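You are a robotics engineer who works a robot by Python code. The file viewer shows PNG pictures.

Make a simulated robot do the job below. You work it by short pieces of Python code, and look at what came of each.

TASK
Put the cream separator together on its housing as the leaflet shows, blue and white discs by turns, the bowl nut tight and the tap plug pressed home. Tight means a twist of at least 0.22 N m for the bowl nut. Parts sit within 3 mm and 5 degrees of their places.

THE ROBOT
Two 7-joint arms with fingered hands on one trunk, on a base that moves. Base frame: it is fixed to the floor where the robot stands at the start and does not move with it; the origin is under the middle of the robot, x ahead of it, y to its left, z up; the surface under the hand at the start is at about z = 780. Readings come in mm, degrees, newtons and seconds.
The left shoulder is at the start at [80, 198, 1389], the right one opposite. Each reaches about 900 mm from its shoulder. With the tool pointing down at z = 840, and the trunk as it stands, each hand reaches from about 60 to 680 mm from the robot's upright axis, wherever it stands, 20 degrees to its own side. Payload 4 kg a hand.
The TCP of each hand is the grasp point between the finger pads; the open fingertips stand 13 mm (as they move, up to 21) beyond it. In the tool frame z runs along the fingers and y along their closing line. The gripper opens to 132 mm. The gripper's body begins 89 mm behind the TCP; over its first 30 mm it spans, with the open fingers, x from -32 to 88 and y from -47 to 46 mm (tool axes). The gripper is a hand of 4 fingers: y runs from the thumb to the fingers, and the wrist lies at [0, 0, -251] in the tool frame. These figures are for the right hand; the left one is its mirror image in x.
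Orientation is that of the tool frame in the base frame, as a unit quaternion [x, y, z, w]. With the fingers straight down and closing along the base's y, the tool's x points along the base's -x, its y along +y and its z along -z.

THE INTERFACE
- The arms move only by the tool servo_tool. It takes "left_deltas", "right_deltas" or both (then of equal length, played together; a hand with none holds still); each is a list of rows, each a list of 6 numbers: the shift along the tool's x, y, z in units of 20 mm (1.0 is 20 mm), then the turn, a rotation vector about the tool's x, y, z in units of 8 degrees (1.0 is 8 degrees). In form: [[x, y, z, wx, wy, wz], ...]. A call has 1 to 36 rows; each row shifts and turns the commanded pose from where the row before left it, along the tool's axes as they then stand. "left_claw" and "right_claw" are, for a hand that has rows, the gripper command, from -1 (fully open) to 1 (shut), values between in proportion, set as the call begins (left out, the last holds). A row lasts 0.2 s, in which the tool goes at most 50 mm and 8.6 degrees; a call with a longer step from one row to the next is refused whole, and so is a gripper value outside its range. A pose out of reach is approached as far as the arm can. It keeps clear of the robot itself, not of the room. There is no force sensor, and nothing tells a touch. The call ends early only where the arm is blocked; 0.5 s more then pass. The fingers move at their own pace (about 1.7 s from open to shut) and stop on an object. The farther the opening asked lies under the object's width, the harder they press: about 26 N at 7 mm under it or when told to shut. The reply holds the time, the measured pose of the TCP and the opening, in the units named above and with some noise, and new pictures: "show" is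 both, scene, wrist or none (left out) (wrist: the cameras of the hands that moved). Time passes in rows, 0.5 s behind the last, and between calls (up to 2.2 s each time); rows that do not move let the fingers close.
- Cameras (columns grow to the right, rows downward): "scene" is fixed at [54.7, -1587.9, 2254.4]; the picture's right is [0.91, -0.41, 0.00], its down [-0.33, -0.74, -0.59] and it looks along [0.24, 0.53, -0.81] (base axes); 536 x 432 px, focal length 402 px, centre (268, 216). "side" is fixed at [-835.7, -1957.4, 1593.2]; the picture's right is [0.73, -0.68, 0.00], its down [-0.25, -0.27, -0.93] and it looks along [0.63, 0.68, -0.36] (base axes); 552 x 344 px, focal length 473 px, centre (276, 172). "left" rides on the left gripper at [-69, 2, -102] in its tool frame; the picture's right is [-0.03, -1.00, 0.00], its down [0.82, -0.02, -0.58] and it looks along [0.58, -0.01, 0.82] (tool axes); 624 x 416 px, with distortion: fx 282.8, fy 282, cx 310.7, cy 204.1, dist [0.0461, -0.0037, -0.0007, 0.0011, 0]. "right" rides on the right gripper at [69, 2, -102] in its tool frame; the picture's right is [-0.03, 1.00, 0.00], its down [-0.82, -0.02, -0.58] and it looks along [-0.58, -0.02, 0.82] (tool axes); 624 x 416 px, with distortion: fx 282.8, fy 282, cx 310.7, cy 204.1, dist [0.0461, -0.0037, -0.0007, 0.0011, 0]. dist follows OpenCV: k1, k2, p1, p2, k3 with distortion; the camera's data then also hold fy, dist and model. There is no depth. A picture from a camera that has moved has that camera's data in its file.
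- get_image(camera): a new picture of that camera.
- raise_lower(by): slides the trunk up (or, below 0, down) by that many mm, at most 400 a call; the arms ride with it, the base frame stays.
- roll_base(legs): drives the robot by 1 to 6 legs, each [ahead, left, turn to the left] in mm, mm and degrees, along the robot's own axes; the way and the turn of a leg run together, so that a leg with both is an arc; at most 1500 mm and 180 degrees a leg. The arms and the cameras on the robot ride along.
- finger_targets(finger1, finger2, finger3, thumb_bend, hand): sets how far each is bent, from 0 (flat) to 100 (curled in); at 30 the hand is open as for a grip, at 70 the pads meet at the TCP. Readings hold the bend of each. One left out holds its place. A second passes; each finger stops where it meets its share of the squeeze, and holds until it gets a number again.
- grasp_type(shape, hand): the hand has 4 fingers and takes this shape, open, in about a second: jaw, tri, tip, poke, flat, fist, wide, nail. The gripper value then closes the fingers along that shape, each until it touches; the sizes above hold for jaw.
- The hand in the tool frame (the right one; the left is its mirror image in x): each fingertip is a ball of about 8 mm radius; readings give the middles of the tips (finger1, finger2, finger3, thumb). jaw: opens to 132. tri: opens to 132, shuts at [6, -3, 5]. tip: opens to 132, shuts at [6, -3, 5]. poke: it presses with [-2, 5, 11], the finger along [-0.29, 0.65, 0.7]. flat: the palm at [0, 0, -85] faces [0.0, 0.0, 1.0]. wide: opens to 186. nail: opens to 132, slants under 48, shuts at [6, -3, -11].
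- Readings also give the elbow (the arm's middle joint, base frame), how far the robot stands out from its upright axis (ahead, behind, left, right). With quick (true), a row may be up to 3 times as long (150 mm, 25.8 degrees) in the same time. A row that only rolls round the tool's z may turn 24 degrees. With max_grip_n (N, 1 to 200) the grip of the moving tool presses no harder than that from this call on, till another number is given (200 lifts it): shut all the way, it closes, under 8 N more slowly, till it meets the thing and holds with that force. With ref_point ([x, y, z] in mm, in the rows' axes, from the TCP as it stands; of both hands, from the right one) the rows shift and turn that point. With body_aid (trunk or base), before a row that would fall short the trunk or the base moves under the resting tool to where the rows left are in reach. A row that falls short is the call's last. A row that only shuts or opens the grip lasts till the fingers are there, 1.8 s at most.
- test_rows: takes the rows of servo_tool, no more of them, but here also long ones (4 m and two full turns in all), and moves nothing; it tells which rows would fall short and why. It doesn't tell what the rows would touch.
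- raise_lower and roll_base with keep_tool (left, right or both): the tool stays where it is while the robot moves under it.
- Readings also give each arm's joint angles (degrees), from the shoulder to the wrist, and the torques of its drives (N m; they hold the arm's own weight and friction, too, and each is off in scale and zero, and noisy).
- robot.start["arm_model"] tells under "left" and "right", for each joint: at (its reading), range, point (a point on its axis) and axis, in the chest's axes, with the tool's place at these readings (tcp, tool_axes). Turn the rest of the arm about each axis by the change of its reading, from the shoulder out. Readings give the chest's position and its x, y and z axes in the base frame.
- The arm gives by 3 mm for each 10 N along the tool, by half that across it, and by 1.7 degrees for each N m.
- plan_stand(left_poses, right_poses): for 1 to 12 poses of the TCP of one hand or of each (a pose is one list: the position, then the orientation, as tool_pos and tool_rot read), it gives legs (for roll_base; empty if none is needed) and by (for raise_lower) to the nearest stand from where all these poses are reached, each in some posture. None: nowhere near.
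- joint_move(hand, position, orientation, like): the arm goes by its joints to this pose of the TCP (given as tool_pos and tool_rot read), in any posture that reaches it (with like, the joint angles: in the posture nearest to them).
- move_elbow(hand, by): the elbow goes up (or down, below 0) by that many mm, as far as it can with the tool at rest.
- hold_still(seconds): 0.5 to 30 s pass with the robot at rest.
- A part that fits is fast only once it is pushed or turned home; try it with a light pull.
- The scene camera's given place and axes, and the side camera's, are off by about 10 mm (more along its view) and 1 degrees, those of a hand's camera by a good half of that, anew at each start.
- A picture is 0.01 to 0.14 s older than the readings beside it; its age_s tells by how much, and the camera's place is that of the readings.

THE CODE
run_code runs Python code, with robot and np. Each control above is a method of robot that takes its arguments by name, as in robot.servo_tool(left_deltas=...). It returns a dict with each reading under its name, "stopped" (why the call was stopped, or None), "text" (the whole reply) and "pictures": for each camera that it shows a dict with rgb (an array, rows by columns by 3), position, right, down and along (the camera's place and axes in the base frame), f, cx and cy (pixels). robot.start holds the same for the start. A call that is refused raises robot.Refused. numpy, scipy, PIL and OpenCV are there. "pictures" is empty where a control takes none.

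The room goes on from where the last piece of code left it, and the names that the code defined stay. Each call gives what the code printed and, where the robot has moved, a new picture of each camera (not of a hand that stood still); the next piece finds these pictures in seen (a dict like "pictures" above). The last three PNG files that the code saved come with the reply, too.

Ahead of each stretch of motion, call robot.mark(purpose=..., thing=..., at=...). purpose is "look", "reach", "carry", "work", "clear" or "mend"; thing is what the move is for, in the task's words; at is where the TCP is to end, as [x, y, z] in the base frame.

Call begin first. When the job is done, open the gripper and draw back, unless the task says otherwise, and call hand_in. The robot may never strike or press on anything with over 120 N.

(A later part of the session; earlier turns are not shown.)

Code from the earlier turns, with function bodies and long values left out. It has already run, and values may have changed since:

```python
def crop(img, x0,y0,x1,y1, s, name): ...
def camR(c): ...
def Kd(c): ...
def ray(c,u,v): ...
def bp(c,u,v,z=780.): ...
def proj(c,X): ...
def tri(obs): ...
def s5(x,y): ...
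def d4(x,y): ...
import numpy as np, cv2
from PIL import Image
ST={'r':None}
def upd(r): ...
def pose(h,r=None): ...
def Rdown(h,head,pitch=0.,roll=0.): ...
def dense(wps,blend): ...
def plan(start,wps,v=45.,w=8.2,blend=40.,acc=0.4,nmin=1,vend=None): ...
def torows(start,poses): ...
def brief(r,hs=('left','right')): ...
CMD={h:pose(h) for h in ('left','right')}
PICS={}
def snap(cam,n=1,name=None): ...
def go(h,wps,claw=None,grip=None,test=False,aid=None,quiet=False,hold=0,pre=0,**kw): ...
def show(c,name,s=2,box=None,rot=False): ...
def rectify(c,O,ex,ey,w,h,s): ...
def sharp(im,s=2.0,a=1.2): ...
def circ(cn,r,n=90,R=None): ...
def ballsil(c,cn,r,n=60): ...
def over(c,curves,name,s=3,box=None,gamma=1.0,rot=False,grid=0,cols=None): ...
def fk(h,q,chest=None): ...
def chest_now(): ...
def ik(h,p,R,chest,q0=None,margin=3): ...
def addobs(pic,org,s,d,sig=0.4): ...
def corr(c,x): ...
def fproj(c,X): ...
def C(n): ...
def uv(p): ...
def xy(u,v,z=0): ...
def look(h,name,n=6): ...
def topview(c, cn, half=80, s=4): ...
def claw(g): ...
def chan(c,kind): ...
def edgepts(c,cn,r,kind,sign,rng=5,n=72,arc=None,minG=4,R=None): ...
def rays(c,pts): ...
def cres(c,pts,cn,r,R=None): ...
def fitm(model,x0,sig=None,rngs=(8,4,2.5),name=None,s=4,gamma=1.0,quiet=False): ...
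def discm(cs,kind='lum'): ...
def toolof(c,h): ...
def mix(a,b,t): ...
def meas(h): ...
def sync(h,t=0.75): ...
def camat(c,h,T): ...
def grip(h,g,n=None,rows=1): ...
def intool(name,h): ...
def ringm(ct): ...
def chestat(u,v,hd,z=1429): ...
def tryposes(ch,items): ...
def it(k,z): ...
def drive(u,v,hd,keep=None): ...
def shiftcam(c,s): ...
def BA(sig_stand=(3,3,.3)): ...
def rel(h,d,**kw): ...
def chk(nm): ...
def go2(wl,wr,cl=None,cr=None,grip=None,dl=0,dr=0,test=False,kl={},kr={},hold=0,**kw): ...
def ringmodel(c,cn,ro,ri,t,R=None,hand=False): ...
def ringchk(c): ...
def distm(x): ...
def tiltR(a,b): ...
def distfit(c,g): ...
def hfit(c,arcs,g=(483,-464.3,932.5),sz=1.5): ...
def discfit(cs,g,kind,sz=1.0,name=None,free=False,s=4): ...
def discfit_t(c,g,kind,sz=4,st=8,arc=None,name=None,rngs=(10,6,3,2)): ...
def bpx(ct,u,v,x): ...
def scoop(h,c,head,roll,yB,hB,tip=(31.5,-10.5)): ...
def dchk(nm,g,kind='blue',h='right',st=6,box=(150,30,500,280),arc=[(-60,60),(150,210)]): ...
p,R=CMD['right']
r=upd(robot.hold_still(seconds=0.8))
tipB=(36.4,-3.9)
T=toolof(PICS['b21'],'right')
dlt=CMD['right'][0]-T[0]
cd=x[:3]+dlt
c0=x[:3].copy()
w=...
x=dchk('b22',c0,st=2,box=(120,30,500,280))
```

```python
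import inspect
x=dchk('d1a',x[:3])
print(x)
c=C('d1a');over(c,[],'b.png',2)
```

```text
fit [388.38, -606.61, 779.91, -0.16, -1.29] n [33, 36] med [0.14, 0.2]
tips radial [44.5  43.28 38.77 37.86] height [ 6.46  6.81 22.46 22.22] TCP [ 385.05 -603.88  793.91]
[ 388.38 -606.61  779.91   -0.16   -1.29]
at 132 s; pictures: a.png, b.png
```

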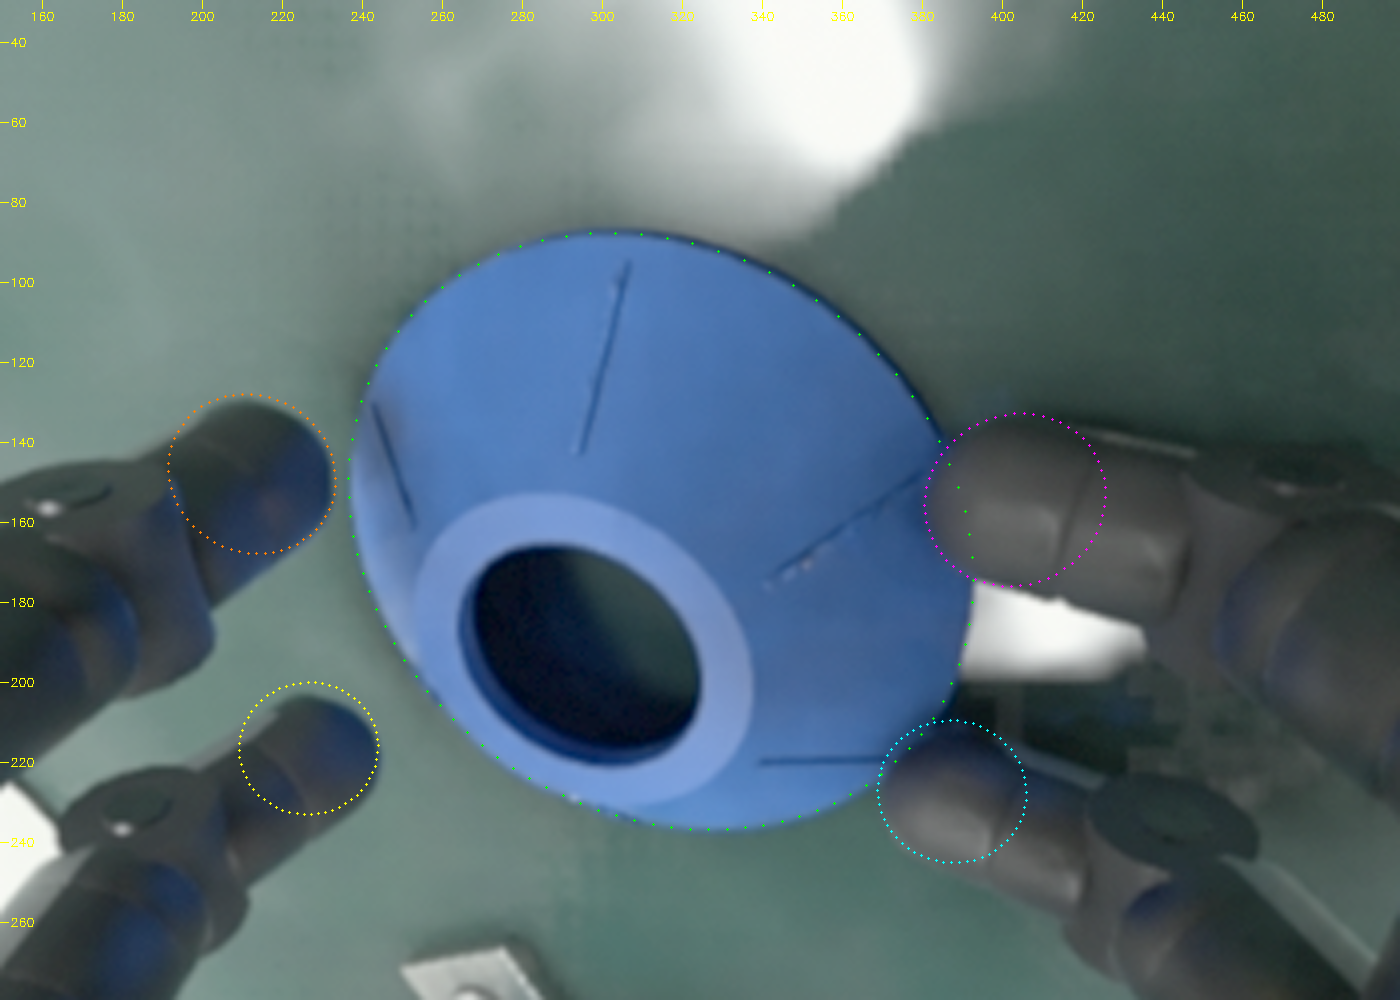

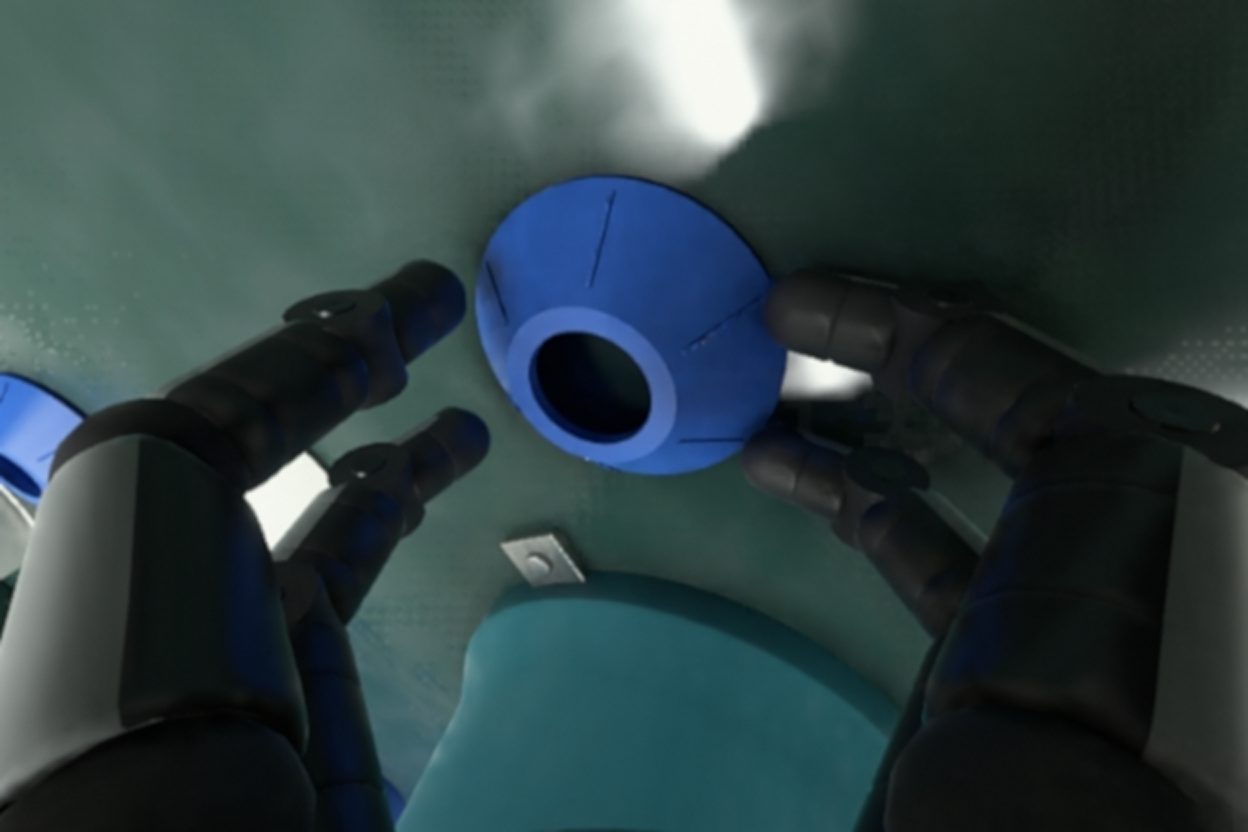

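```python
robot.mark(purpose='reach',thing='blue disc',at=[384,-602,795])
r=upd(robot.finger_targets(hand='right',finger3=64,thumb_bend=64))
print(r['t'],r['right_bend'],r['right_fingertips'],r['right_joint torques'],r['right_tool_pos'])
r=upd(robot.hold_still(seconds=1.0))
print(r['t'],r['right_bend'],r['right_fingertips'],r['right_joint torques'],r['right_tool_pos'])
x=dchk('d1b',x[:3])
```

```text
133.7 [53.0, 53.0, 60.0, 62.0] [[18.6, 39.1, -4.1], [-17.7, 38.6, -3.7], [-18.0, -24.8, 5.9], [19.1, -24.0, 6.4]] [-1.14, -0.23, 3.28, 4.99, 0.53, -0.24, -0.03] [385.9, -604.7, 797.5]
134.7 [52.0, 52.0, 61.0, 62.0] [[17.6, 40.6, -5.4], [-17.9, 39.7, -4.2], [-18.1, -22.0, 5.8], [17.8, -21.2, 5.3]] [-1.11, 0.1, 3.31, 4.68, 0.94, -0.26, -0.08] [385.0, -604.5, 797.1]
fit [385.77, -603.18, 779.61, 0.08, -1.03] n [32, 36] med [0.11, 0.24]
tips radial [43.76 42.42 28.88 28.45] height [ 7.42  6.57 18.06 18.29] TCP [ 385.63 -603.57  795.69]
at 135 s; pictures: scene, right, side, a.png
```

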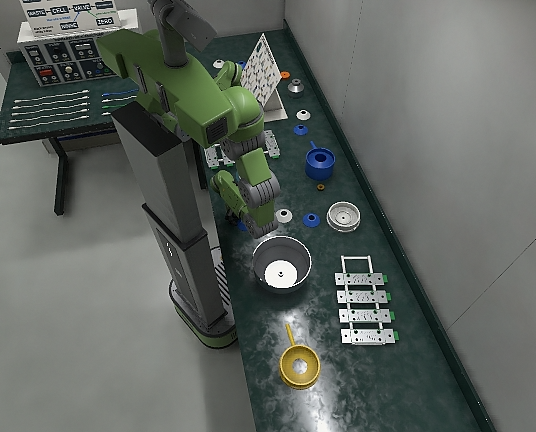

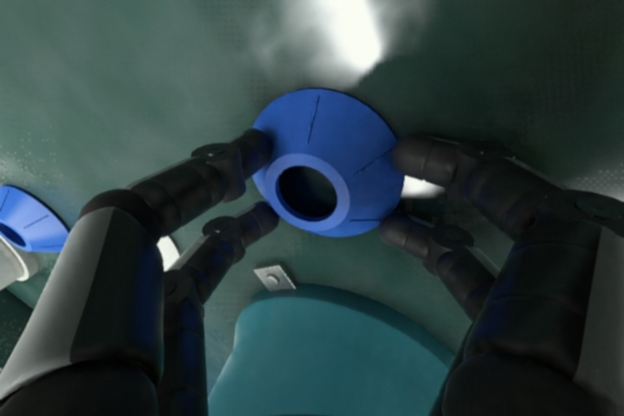

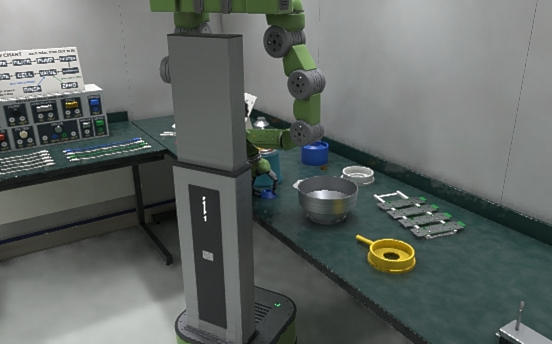

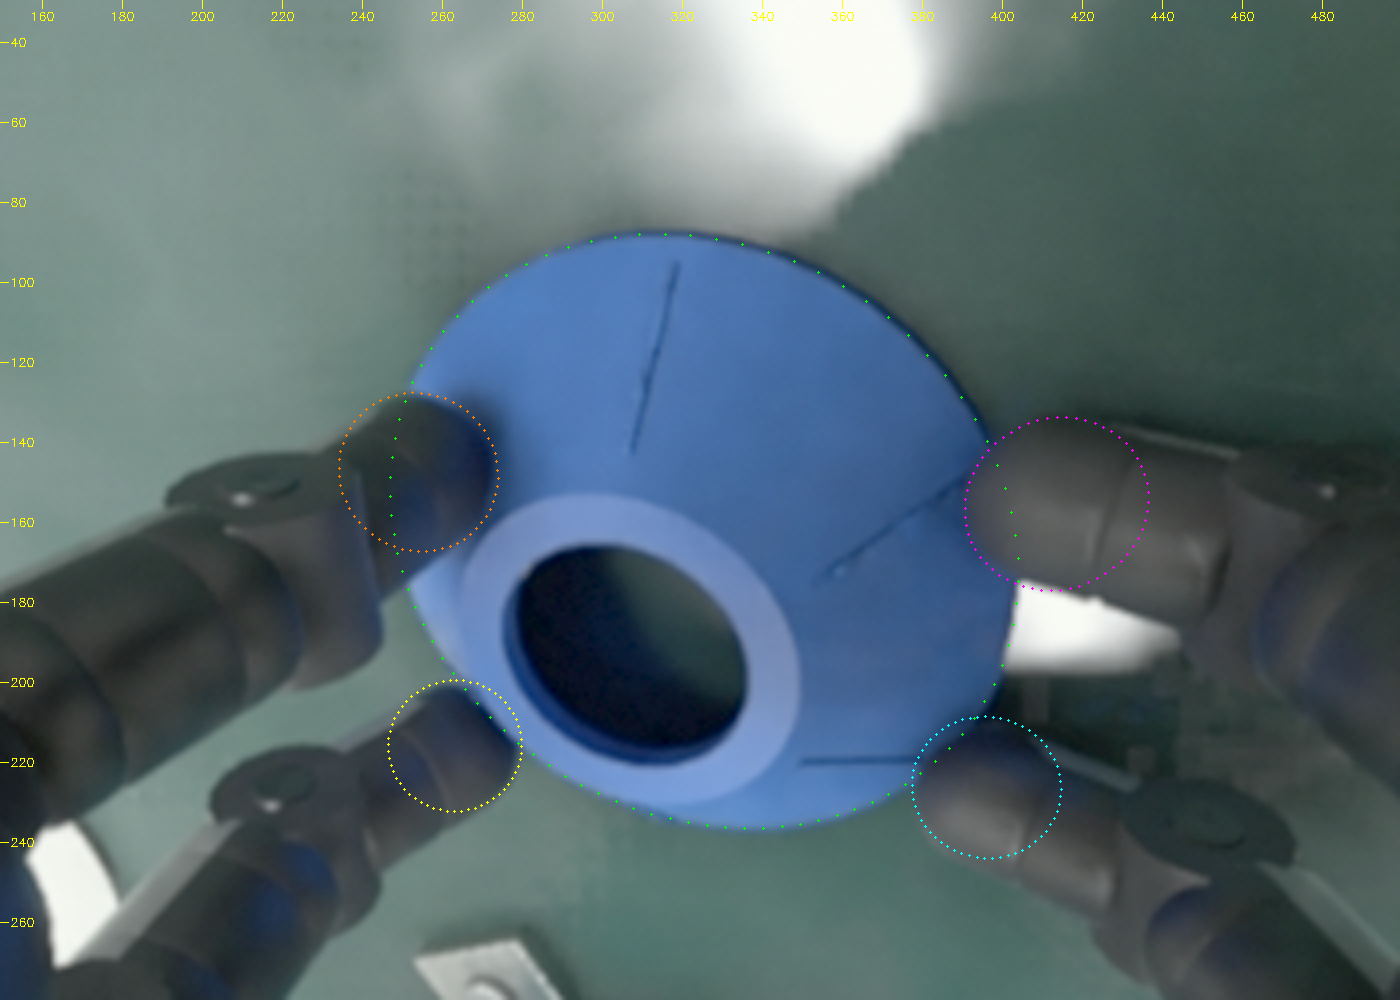

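```python
robot.mark(purpose='carry',thing='blue disc',at=[384,-602,815])
p,R=CMD['right'];print(p)
r=go('right',[(p+[0,0,8],R,3),(p+[0,0,24],R,6)])
print(r['right_bend'],r['right_fingertips'])
c=look('right','d1c',3);over(c,[],'b.png',2)
```

```text
[ 384.78 -605.45  793.82]
rows 6 err [0.62 1.05 1.78] [-0.21 -0.01  0.19]
t 136.3 stopped None base [211.5, -578.9, 18.5]
 right pos [ 385.4 -604.4  819.6] z-axis [0.263, -0.222, -0.939] gap 41.4 bend [54.0, 54.0, 64.0, 64.0] J [-79.7, -37.4, 23.9, 98.0, 123.7, 123.7, 94.6]
   tq [-0.14, -0.18, 4.41, 6.55, -0.3, 0.03, -0.03]
[54.0, 54.0, 64.0, 64.0] [[17.6, 37.8, -4.7], [-18.1, 37.3, -3.8], [-17.6, -17.9, 5.1], [19.0, -17.6, 5.5]]
at 136 s; pictures: scene, right, side, b.png
```

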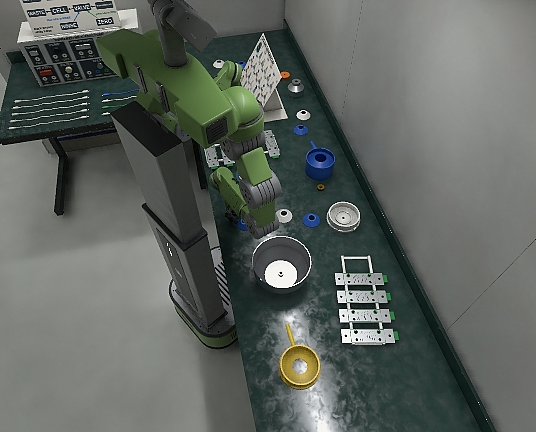

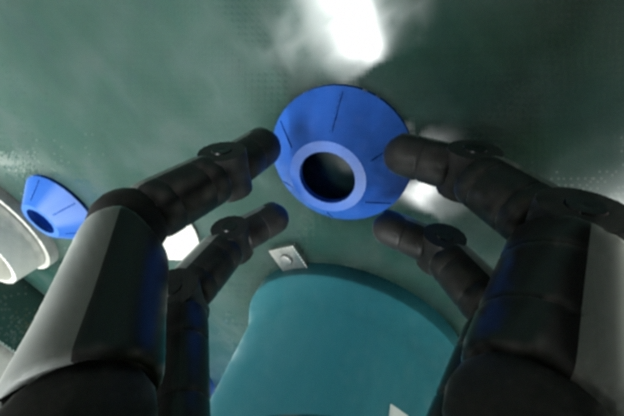

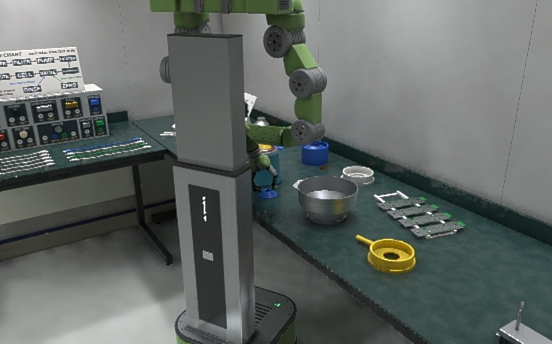

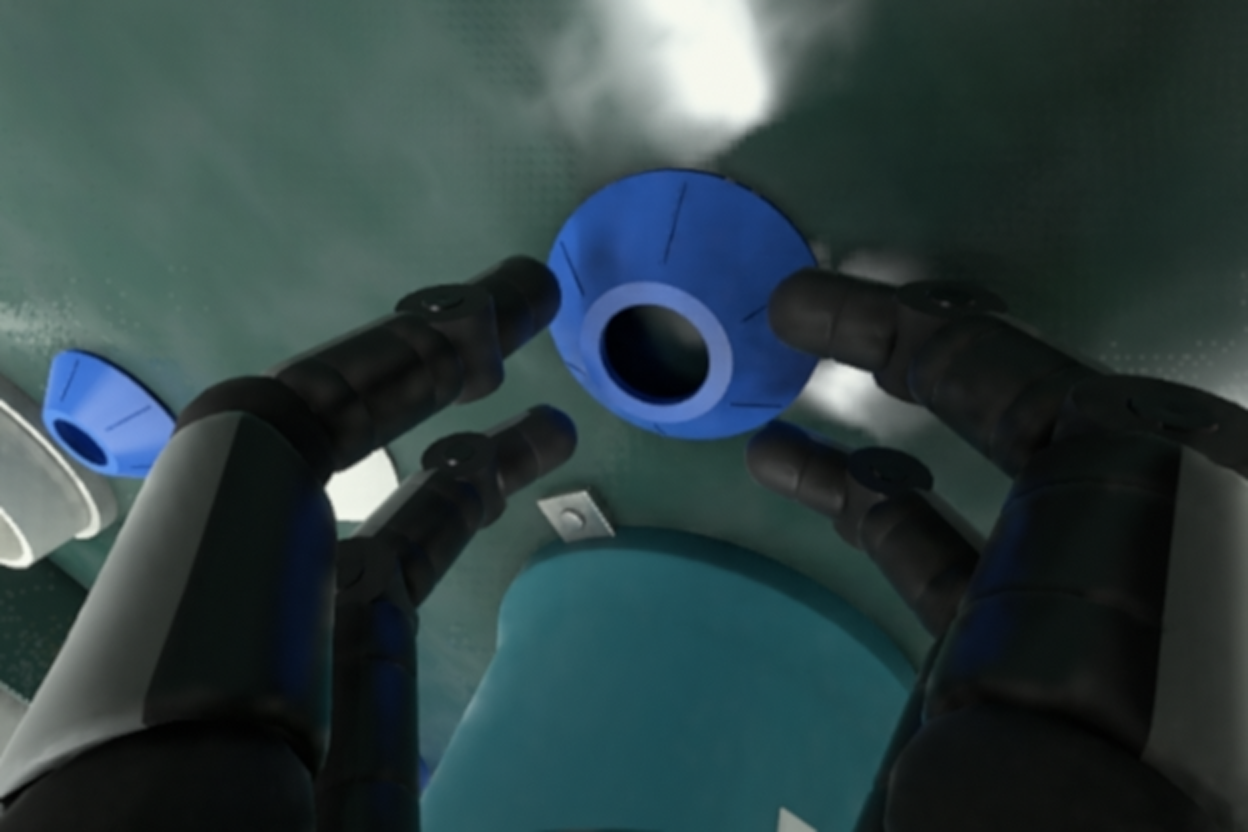

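```python
c=C('d1c');T=toolof(PICS['d1c'],'right')
def planeview(c,T,x0,yr=(-75,75),zr=(-70,25),s=8,name='a.png',gamma=0.5):
    ys=np.arange(yr[0],yr[1],1/s);zs=np.arange(zr[0],zr[1],1/s)
    Y,Z=np.meshgrid(ys,zs);P=np.stack([np.full(Y.size,x0),Y.ravel(),Z.ravel()],1)
    q=proj(c,T[0]+T[1].apply(P)).astype(np.float32).reshape(Y.shape+(2,))
    im=cv2.remap(np.asarray(c['rgb'],np.uint8),q[...,0],q[...,1],cv2.INTER_CUBIC)
    im=np.ascontiguousarray((255*(im/255.)**gamma).astype(np.uint8))
    for y in range(-70,71,10):
        X=int((y-yr[0])*s);cv2.line(im,(X,0),(X,im.shape[0]),(255,255,0) if y==0 else (90,160,90),1);cv2.putText(im,str(y),(X+2,12),0,0.45,(255,255,0),1)
    for z in range(-70,25,10):
        Yy=int((z-zr[0])*s);cv2.line(im,(0,Yy),(im.shape[1],Yy),(90,160,90),1);cv2.putText(im,str(z),(2,Yy-2),0,0.45,(255,255,0),1)
    Image.fromarray(im).save(name)
planeview(c,T,18.)
x=discfit_t(c,[385,-603,780],'blue',st=3,sz=2,arc=[(-80,80),(150,210)]);print(x)
print(list(PICS.keys()))
```

```text
fit [385.49, -601.45, 780.12, -0.12, -1.1] n [37, 36] med [0.08, 0.13]
[ 385.49 -601.45  780.12   -0.12   -1.1 ]
['scene0', 'side0', 'left0', 'right0', 'leaf1', 'leaf2', 'scene1', 'side1', 'ring1', 'ring2', 'ring3', 'ring4', 'right1', 'A_r1', 'A_l1', 'base1', 'A_l2', 'scene2', 'side2', 'base2', 'base3', 'base4', 'base5', 'base6', 'h1', 'h2', 'h3', 'h4', 'h5', 'r1', 'd1', 'r2', 'r3', 'r4', 'r5', 'r6', 'r7', 'd2', 'L1', 'd3', 'L2', 'd4', 'L3', 'd5', 'b1', 'L4', 'b2', 'b3', 'b4', 'b5', 'b6', 'b7', 'side3', 'b8', 'b9', 'b10', 'b11', 'b12', 'b13', 'b14', 'b15', 'b16', 'b17', 'b18', 'b19', 'b20', 'b21', 'b22', 'd1a', 'd1b', 'd1c']
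at 136 s; pictures: a.png
```

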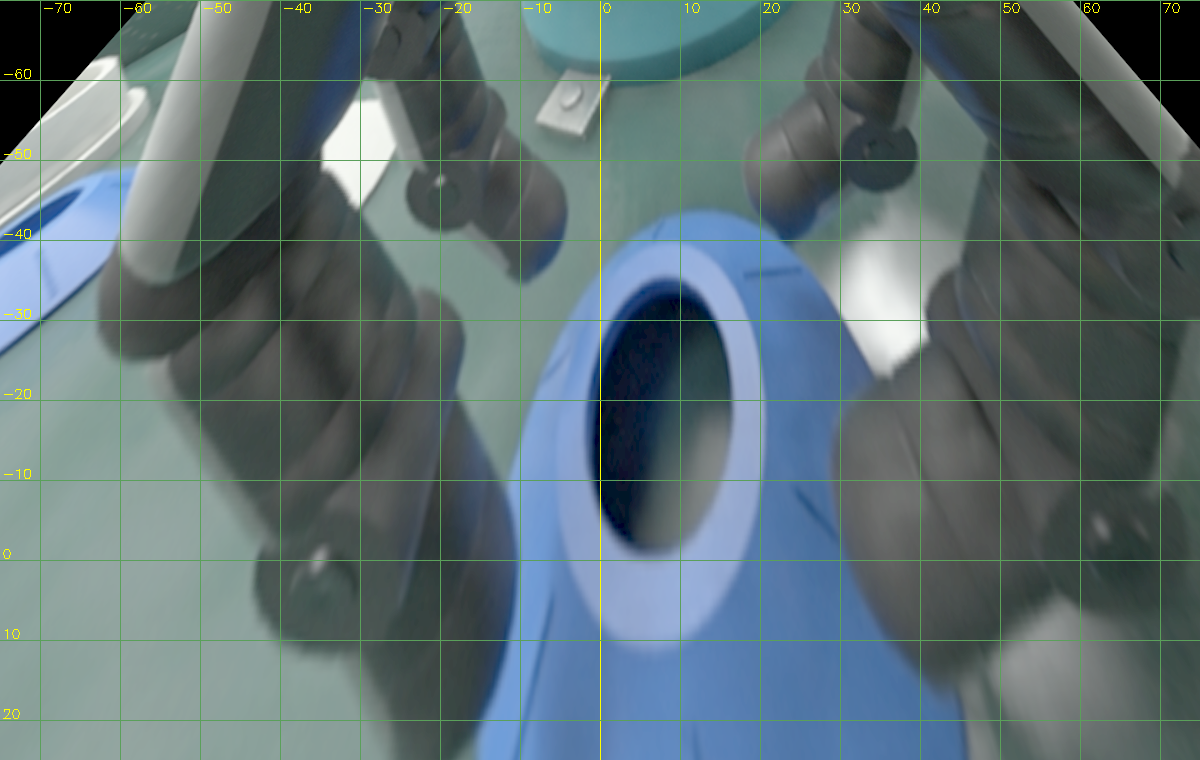

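```python
from scipy.optimize import least_squares
def tproj(c,T,P): return proj(c,T[0]+T[1].apply(np.atleast_2d(P)))
def pin(c,T,p1,p2):
    f=lambda x:np.r_[(tproj(c,T,[18+x[0],x[1],x[2]])[0]-p1),(tproj(c,T,[-18+x[0],x[1],x[2]])[0]-p2)]
    s=least_squares(f,[9,0,-20]);return s.x,s.fun
print(pin(c,T,(218.5,150),(228,226.5)),PICS['d1c'].keys() if hasattr(PICS['d1c'],'keys') else '')
print(pin(c,T,(475,148.5),(444,234)))
over(c,[],'a.png',5,(110,100,320,300),0.5,grid=10)
cl=look('left','Lx',3);over(cl,[],'b.png',2,None,0.6)
```

```text
(array([  3.68, -33.71,  -5.66]), array([-3.89,  0.96,  4.68, -1.12])) dict_keys(['position', 'right', 'down', 'along', 'f', 'cx', 'cy', 'fy', 'dist', 'model', 'age_s', 'rgb'])
(array([  8.6 ,  53.57, -19.74]), array([-0.93, -0.32,  1.16,  0.38]))
at 136 s; pictures: a.png, b.png
```

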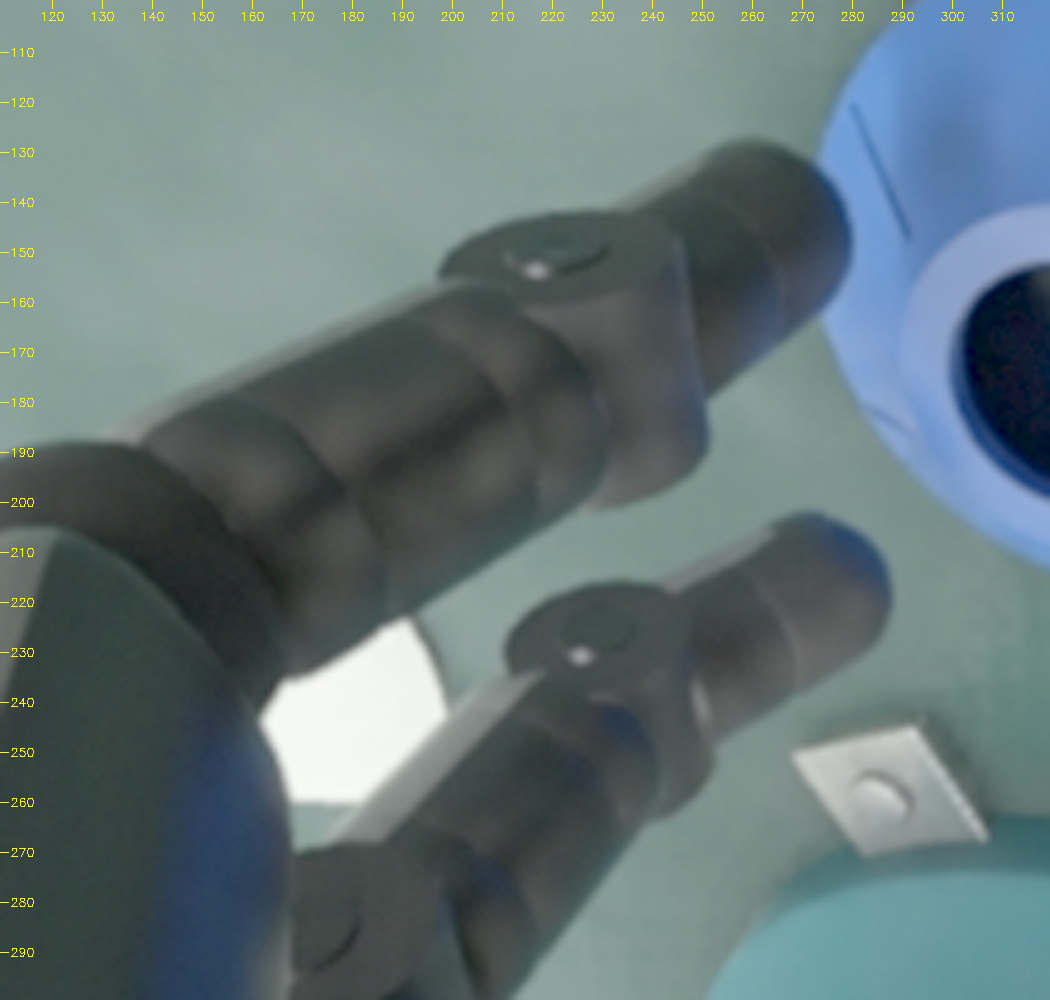

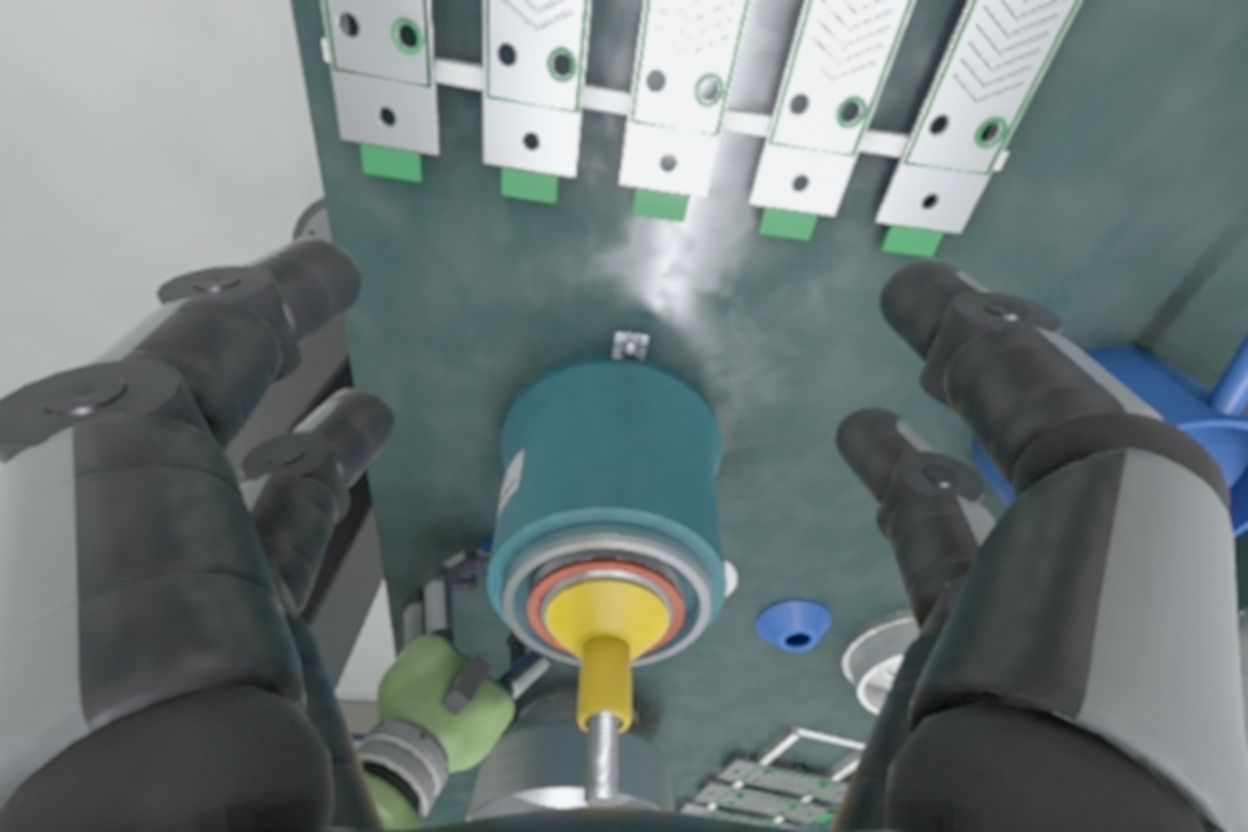

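```python
def onx(c,T,p,x0):
    f=lambda x:(tproj(c,T,[x0,x[0],x[1]])[0]-p)
    return least_squares(f,[0,-10]).x
for w in (8.6,10):
    print(w,'thumb',onx(c,T,(220.5,151),18+w),'f3',onx(c,T,(229,227),-18+w),'f1',onx(c,T,(475,148.5),18+w),'f2',onx(c,T,(444,234),-18+w))
print('f3 mid',onx(c,T,(174,287),-18+11),'f1 mid',onx(c,T,(585,203),18+11))
print('thumb knuckle edges',onx(c,T,(197,154),18+8.6),onx(c,T,(245,150),18+8.6),'f3',onx(c,T,(210.5,229),-18+8.6),onx(c,T,(248,224),-18+8.6))
Tl=toolof(PICS['Lx'],'left')
print('left',onx(cl,Tl,(109,143),-18-8.6),onx(cl,Tl,(144,227),18-8.6),onx(cl,Tl,(502,156),-18-8.6),onx(cl,Tl,(470,238),18-8.6),ST['r']['left_fingertips'])
```

```text
8.6 thumb [-27.59 -16.75] f3 [-32.73 -12.71] f1 [ 53.74 -19.99] f2 [ 53.23 -19.51]
10 thumb [-26.48 -19.87] f3 [-32.06 -14.41] f1 [ 51.94 -22.99] f2 [ 52.3  -21.08]
f3 mid [-41.92 -44.88] f1 mid [ 59.54 -53.53]
thumb knuckle edges [-34.67 -18.76] [-19.56 -16.33] f3 [-40.11 -13.75] [-25.13 -10.99]
left [ 63.28 -18.79] [ 64.53 -16.96] [-61.17 -17.99] [-64.44 -17.49] [[-18.5, 62.2, 5.4], [18.1, 62.6, 5.2], [18.1, -61.0, 4.6], [-18.4, -62.3, 4.7]]
at 136 s; pictures: none, as the robot has not moved
```

```python
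cd=x[:3].copy();cd[2]=780.2
def holepose(h,c,head,rt,zt,gap=12,roll=18,pitch=8,side=0):
    sg=1 if h=='right' else -1
    R=Rdown(h,head,pitch,roll*sg)
    d=R.apply([0,1,0]);d[2]=0;d/=np.linalg.norm(d)
    e=np.cross([0,0,1],d)
    return np.array(c,float)+d*rt+e*side+[0,0,zt]-R.apply([18*sg,-(gap/2+8),5]),R
for h in('right','left'):
    p,R=holepose(h,[0,0,0],0,4,15);sg=1 if h=='right' else -1
    print(h,p,R.apply([0,0,1]),[p+R.apply(t) for t in([18*sg,-14,5],[18*sg,14,5],[-18*sg,-14,5],[-18*sg,14,5])])
H=np.array([482.3,-464.3,1029.])
for hd in (30,50,70):
    p,R=holepose('right',cd,hd,4,15)
    p2,R2=holepose('right',H-[0,0,5],hd,4,15)
    print(hd,p,p2)
    go('right',[(p+[0,0,40],R),(p,R),(p+[0,0,260],R),(p2+[0,0,25],R2),(p2,R2)],test=True)
```

```text
right [16.38 15.77 26.5 ] [ 0.13  0.31 -0.94] [array([-0.18,  4.  , 15.  ]), array([-1.38, 30.63, 23.57]), array([35.47,  4.  , 20.01]), array([34.26, 30.63, 28.58])]
left [ 16.38 -15.77  26.5 ] [ 0.13 -0.31 -0.94] [array([-0.18, -4.  , 15.  ]), array([ -1.38, -30.63,  23.57]), array([35.47, -4.  , 20.01]), array([ 34.26, -30.63,  28.58])]
30 [ 391.8  -579.61  806.7 ] [ 488.6  -442.46 1050.5 ]
17 rows: right hand would fall short: row 7 (row 7: joint 5 at its end (1 is at the shoulder); short by 5.0 mm and 3.0 degrees; another posture of the arm reaches the last pose; with body_aid the robot looks for a place from which the rows are in reach)
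right fingertips at the last pose, as now bent (base frame): [[454.0, -422.0, 1064.0], [486.0, -405.0, 1069.0], [513.0, -446.0, 1044.0], [482.0, -464.0, 1039.0]]
50 [ 383.95 -578.77  806.7 ] [ 480.75 -441.62 1050.5 ]
17 rows: right hand would fall short: row 6 (row 6: joint 5 at its end (1 is at the shoulder); short by 5.0 mm and 5.0 degrees; another posture of the arm reaches the last pose; with body_aid the robot looks for a place from which the rows are in reach)
right fingertips at the last pose, as now bent (base frame): [[441.0, -434.0, 1064.0], [465.0, -407.0, 1069.0], [505.0, -436.0, 1044.0], [482.0, -464.0, 1039.0]]
70 [ 376.28 -580.67  806.7 ] [ 473.09 -443.52 1050.5 ]
18 rows: right hand would fall short: row 7 (row 7: joint 5 at its end (1 is at the shoulder); short by 8.0 mm and 5.0 degrees; another posture of the arm reaches the last pose; with body_aid the robot looks for a place from which the rows are in reach)
right fingertips at the last pose, as now bent (base frame): [[433.0, -450.0, 1064.0], [447.0, -417.0, 1069.0], [494.0, -430.0, 1044.0], [482.0, -465.0, 1038.0]]
at 136 s; pictures: scene, side
```

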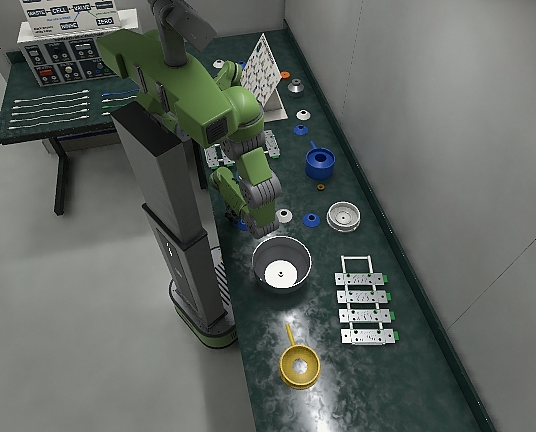

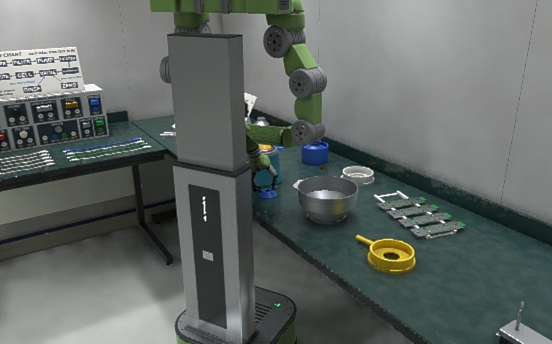

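```python
print([j['range'] for j in robot.start['arm_model']['right']['joints']] if 'joints' in robot.start['arm_model']['right'] else robot.start['arm_model']['right'])
import io,contextlib
def tst(h,w,**k):
    b=io.StringIO()
    with contextlib.redirect_stdout(b): go(h,w,test=True,**k)
    t=b.getvalue();return t.split('\n')[0][:170]
for hd in (-60,-40,-20,0,15):
    p,R=holepose('right',cd,hd,4,15)
    p2,R2=holepose('right',H-[0,0,5],hd,4,15)
    print(hd,tst('right',[(p+[0,0,40],R),(p,R),(p+[0,0,260],R),(p2+[0,0,25],R2),(p2,R2)]))
```

```text
{'at': [8.65, -43.18, 70.11, 89.89, 110.3, 159.08, -2.16], 'range': [[-107.0, 107.0], [-66.0, 124.0], [-26.0, 95.0], [2.0, 147.0], [-164.0, 164.0], [-164.0, 164.0], [-172.0, 172.0]], 'point': [[76.9, -197.1, 100.4], [77.1, -197.2, 0.4], [-36.3, -179.9, -122.4], [71.0, -196.2, -255.5], [173.2, -211.8, -243.4], [356.0, -239.6, -149.4], [356.3, -239.6, -219.4]], 'axis': [[0.0021, -0.0003, -1.0], [-0.1503, -0.9886, -0.0001], [-0.1503, -0.9886, -0.0001], [-0.1503, -0.9886, -0.0001], [0.8814, -0.1341, 0.453], [0.8497, 0.1746, -0.4974], [0.0032, 0.0002, -1.0]], 'slides': [False, False, False, False, False, False, False], 'tcp': [356.8, -239.5, -400.8], 'tool_axes': [[-0.9712, -0.2383, -0.0031], [-0.2383, 0.9712, -0.0006], [0.0032, 0.0002, -1.0]]}
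-60 26 rows: right hand would fall short: row 11, 12, 13, 14, 15 (row 11: joint 7 at its end (1 is at the shoulder); short by 1.0 mm and 3.0 degrees; another posture of the a
-40 24 rows: right hand would fall short: row 11, 12, 13 (row 11: joint 7 at its end (1 is at the shoulder); short by 1.0 mm and 5.0 degrees; another posture of the arm reach
-20 21 rows: right hand would fall short: row 11 (row 11: joint 7 at its end (1 is at the shoulder); short by 1.0 mm and 4.0 degrees; another posture of the arm reaches the l
0 19 rows: every row is in reach
15 18 rows: every row is in reach
at 136 s; pictures: scene, side
```

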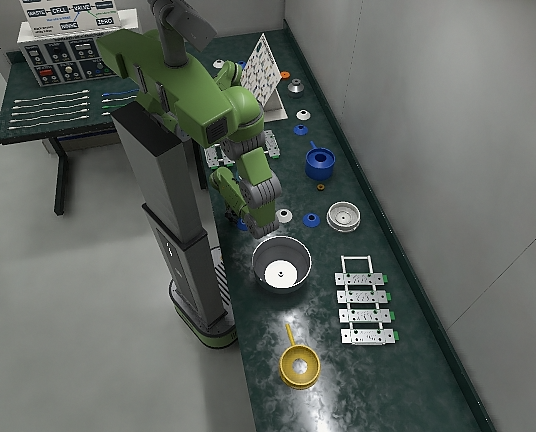

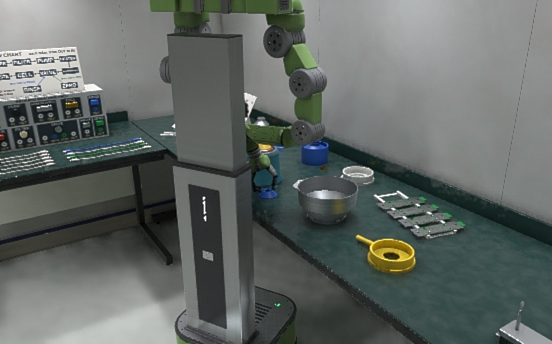

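```python
robot.mark(purpose='reach',thing='blue disc',at=[398,-583,807])
p,R=holepose('right',cd,10,-2,55)
p0,R0=CMD['right']
r=go('right',[(p0+[0,0,12],R0),(p,R)],blend=10)
r=upd(robot.grasp_type(shape='jaw',hand='right'))
p,R=holepose('right',cd,10,-2,33)
r=go('right',[(p,R,4)],claw=claw(12),grip=12,pre=2,hold=1)
x=dchk('d1d',cd,st=2,arc=[(-80,80),(150,210)],box=(130,30,480,280))
print(r['right_fingertips'])
```

```text
rows 9 err [-0.29  0.24  1.  ] [-0.04 -0.1  -0.11]
t 138.5 stopped None base [211.5, -578.9, 18.5]
 right pos [ 399.9 -588.7  847.7] z-axis [0.079, 0.326, -0.942] gap 41.4 bend [54.0, 54.0, 64.0, 64.0] J [-46.3, -52.5, 11.1, 122.8, 164.0, 73.1, 121.9]
   tq [-0.2, -4.8, 1.64, 6.76, 0.21, -0.4, -0.03]
rows 9 err [1.11 1.24 2.5 ] [-0.24 -0.46 -0.18]
t 143.6 stopped None base [211.5, -578.9, 18.5]
 right pos [ 401.3 -587.7  827.2] z-axis [0.085, 0.323, -0.942] gap 13.3 bend [66.0, 67.0, 67.0, 66.0] J [-47.7, -50.7, 9.5, 120.4, 163.9, 70.5, 124.3]
   tq [-0.58, -4.81, 1.95, 7.19, -0.01, -0.2, -0.07]
fit [385.65, -601.41, 780.21, 0.02, -1.02] n [39, 33] med [0.16, 0.24]
tips radial [25.58 43.91 36.78  0.76] height [42.23 47.78 39.56 34.13] TCP [ 401.58 -587.64  825.98]
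[[18.3, 13.8, 5.3], [-17.5, 14.2, 5.1], [-17.6, -13.9, 4.9], [19.0, -13.5, 5.1]]
at 144 s; pictures: scene, right, side, a.png
```

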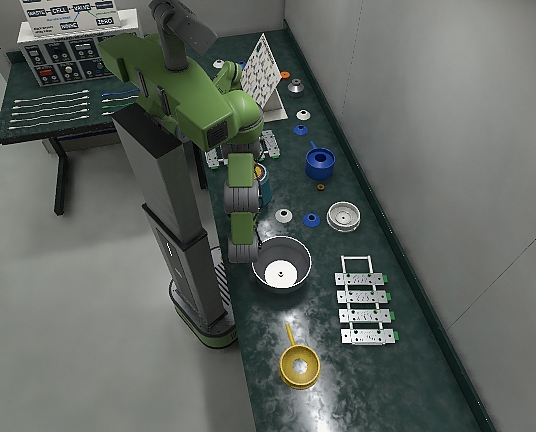

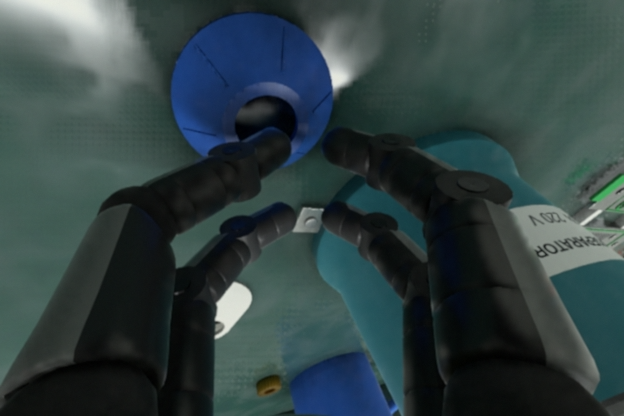

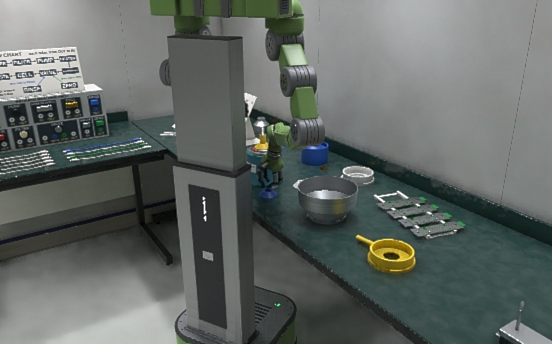

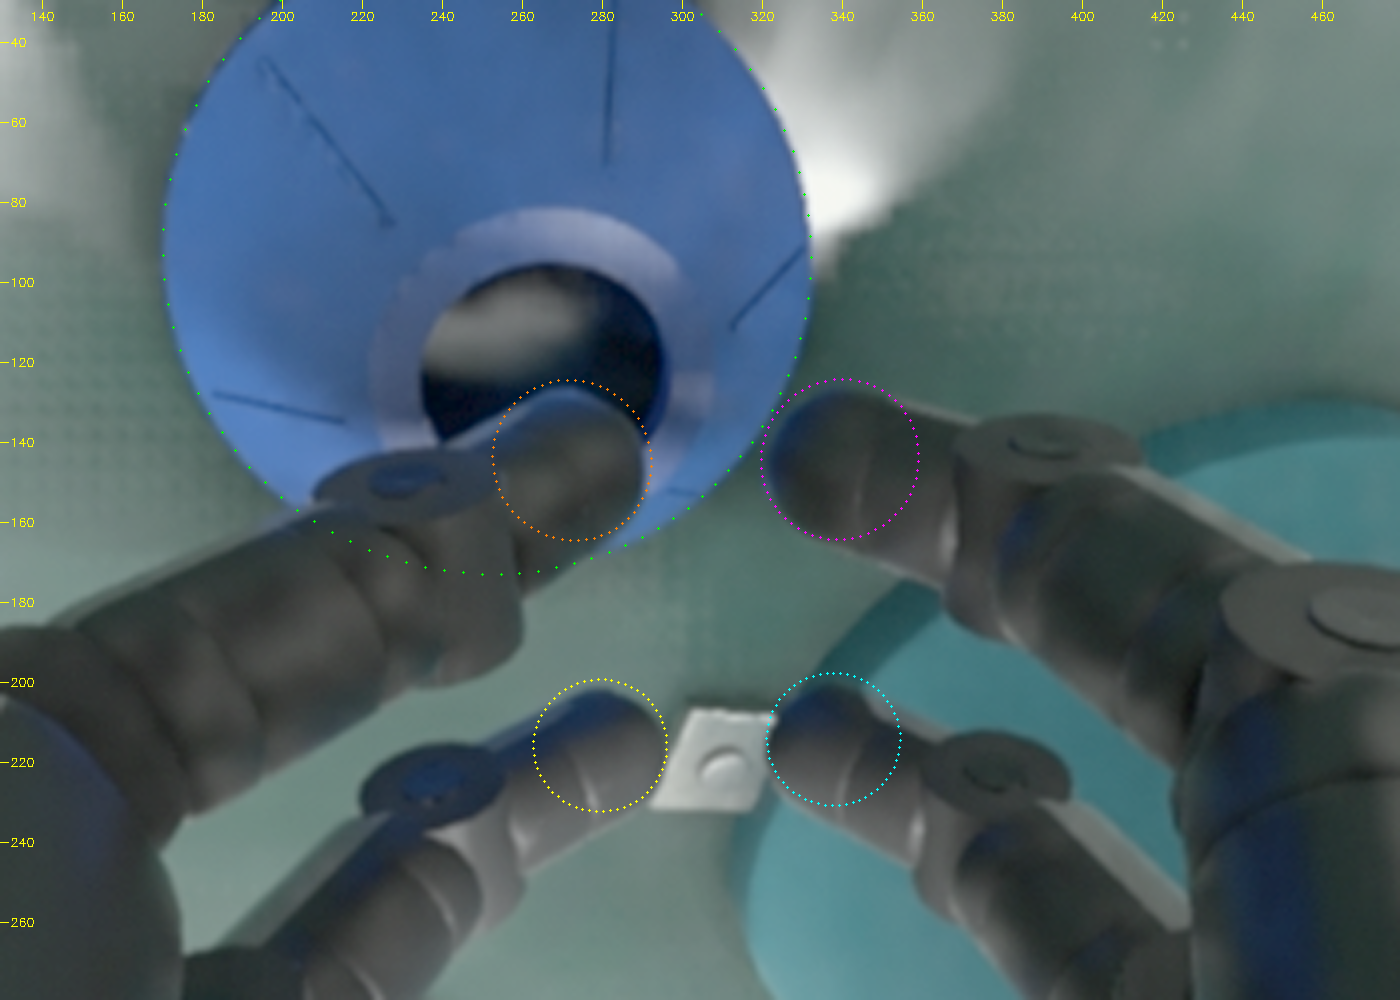

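```python
T=toolof(PICS['d1d'],'right');off=T[0]-CMD['right'][0];print(off)
cd=x[:3].copy()
p1,R=holepose('right',cd,10,1.0,23);p2,R=holepose('right',cd,10,4,15)
r=go('right',[(p1-off,R,5),(p2-off,R,3)],blend=4)
x=dchk('d1e',cd,st=2,arc=[(-80,80),(150,210)],box=(130,20,480,270))
print(r['right_fingertips'])
```

```text
[1.38 1.3  1.28]
rows 6 err [-0.76  1.14  3.67] [-0.24 -0.46 -0.18]
t 145.2 stopped None base [211.5, -578.9, 18.5]
 right pos [ 396.9 -583.2  809.1] z-axis [0.085, 0.323, -0.942] gap 13.3 bend [66.0, 67.0, 67.0, 66.0] J [-50.8, -48.4, 8.3, 117.0, 163.8, 67.4, 128.8]
   tq [-0.34, -4.51, 1.88, 7.14, 0.1, -0.36, -0.03]
fit [383.59, -600.93, 779.8, -0.38, -0.9] n [42, 23] med [0.17, 0.13]
tips radial [30.12 44.93 34.61  4.33] height [23.11 28.61 20.42 15.04] TCP [ 396.43 -583.15  806.44]
[[18.3, 13.8, 5.3], [-17.5, 14.2, 5.1], [-17.6, -13.9, 4.9], [19.0, -13.5, 5.1]]
at 145 s; pictures: scene, right, side, a.png
```

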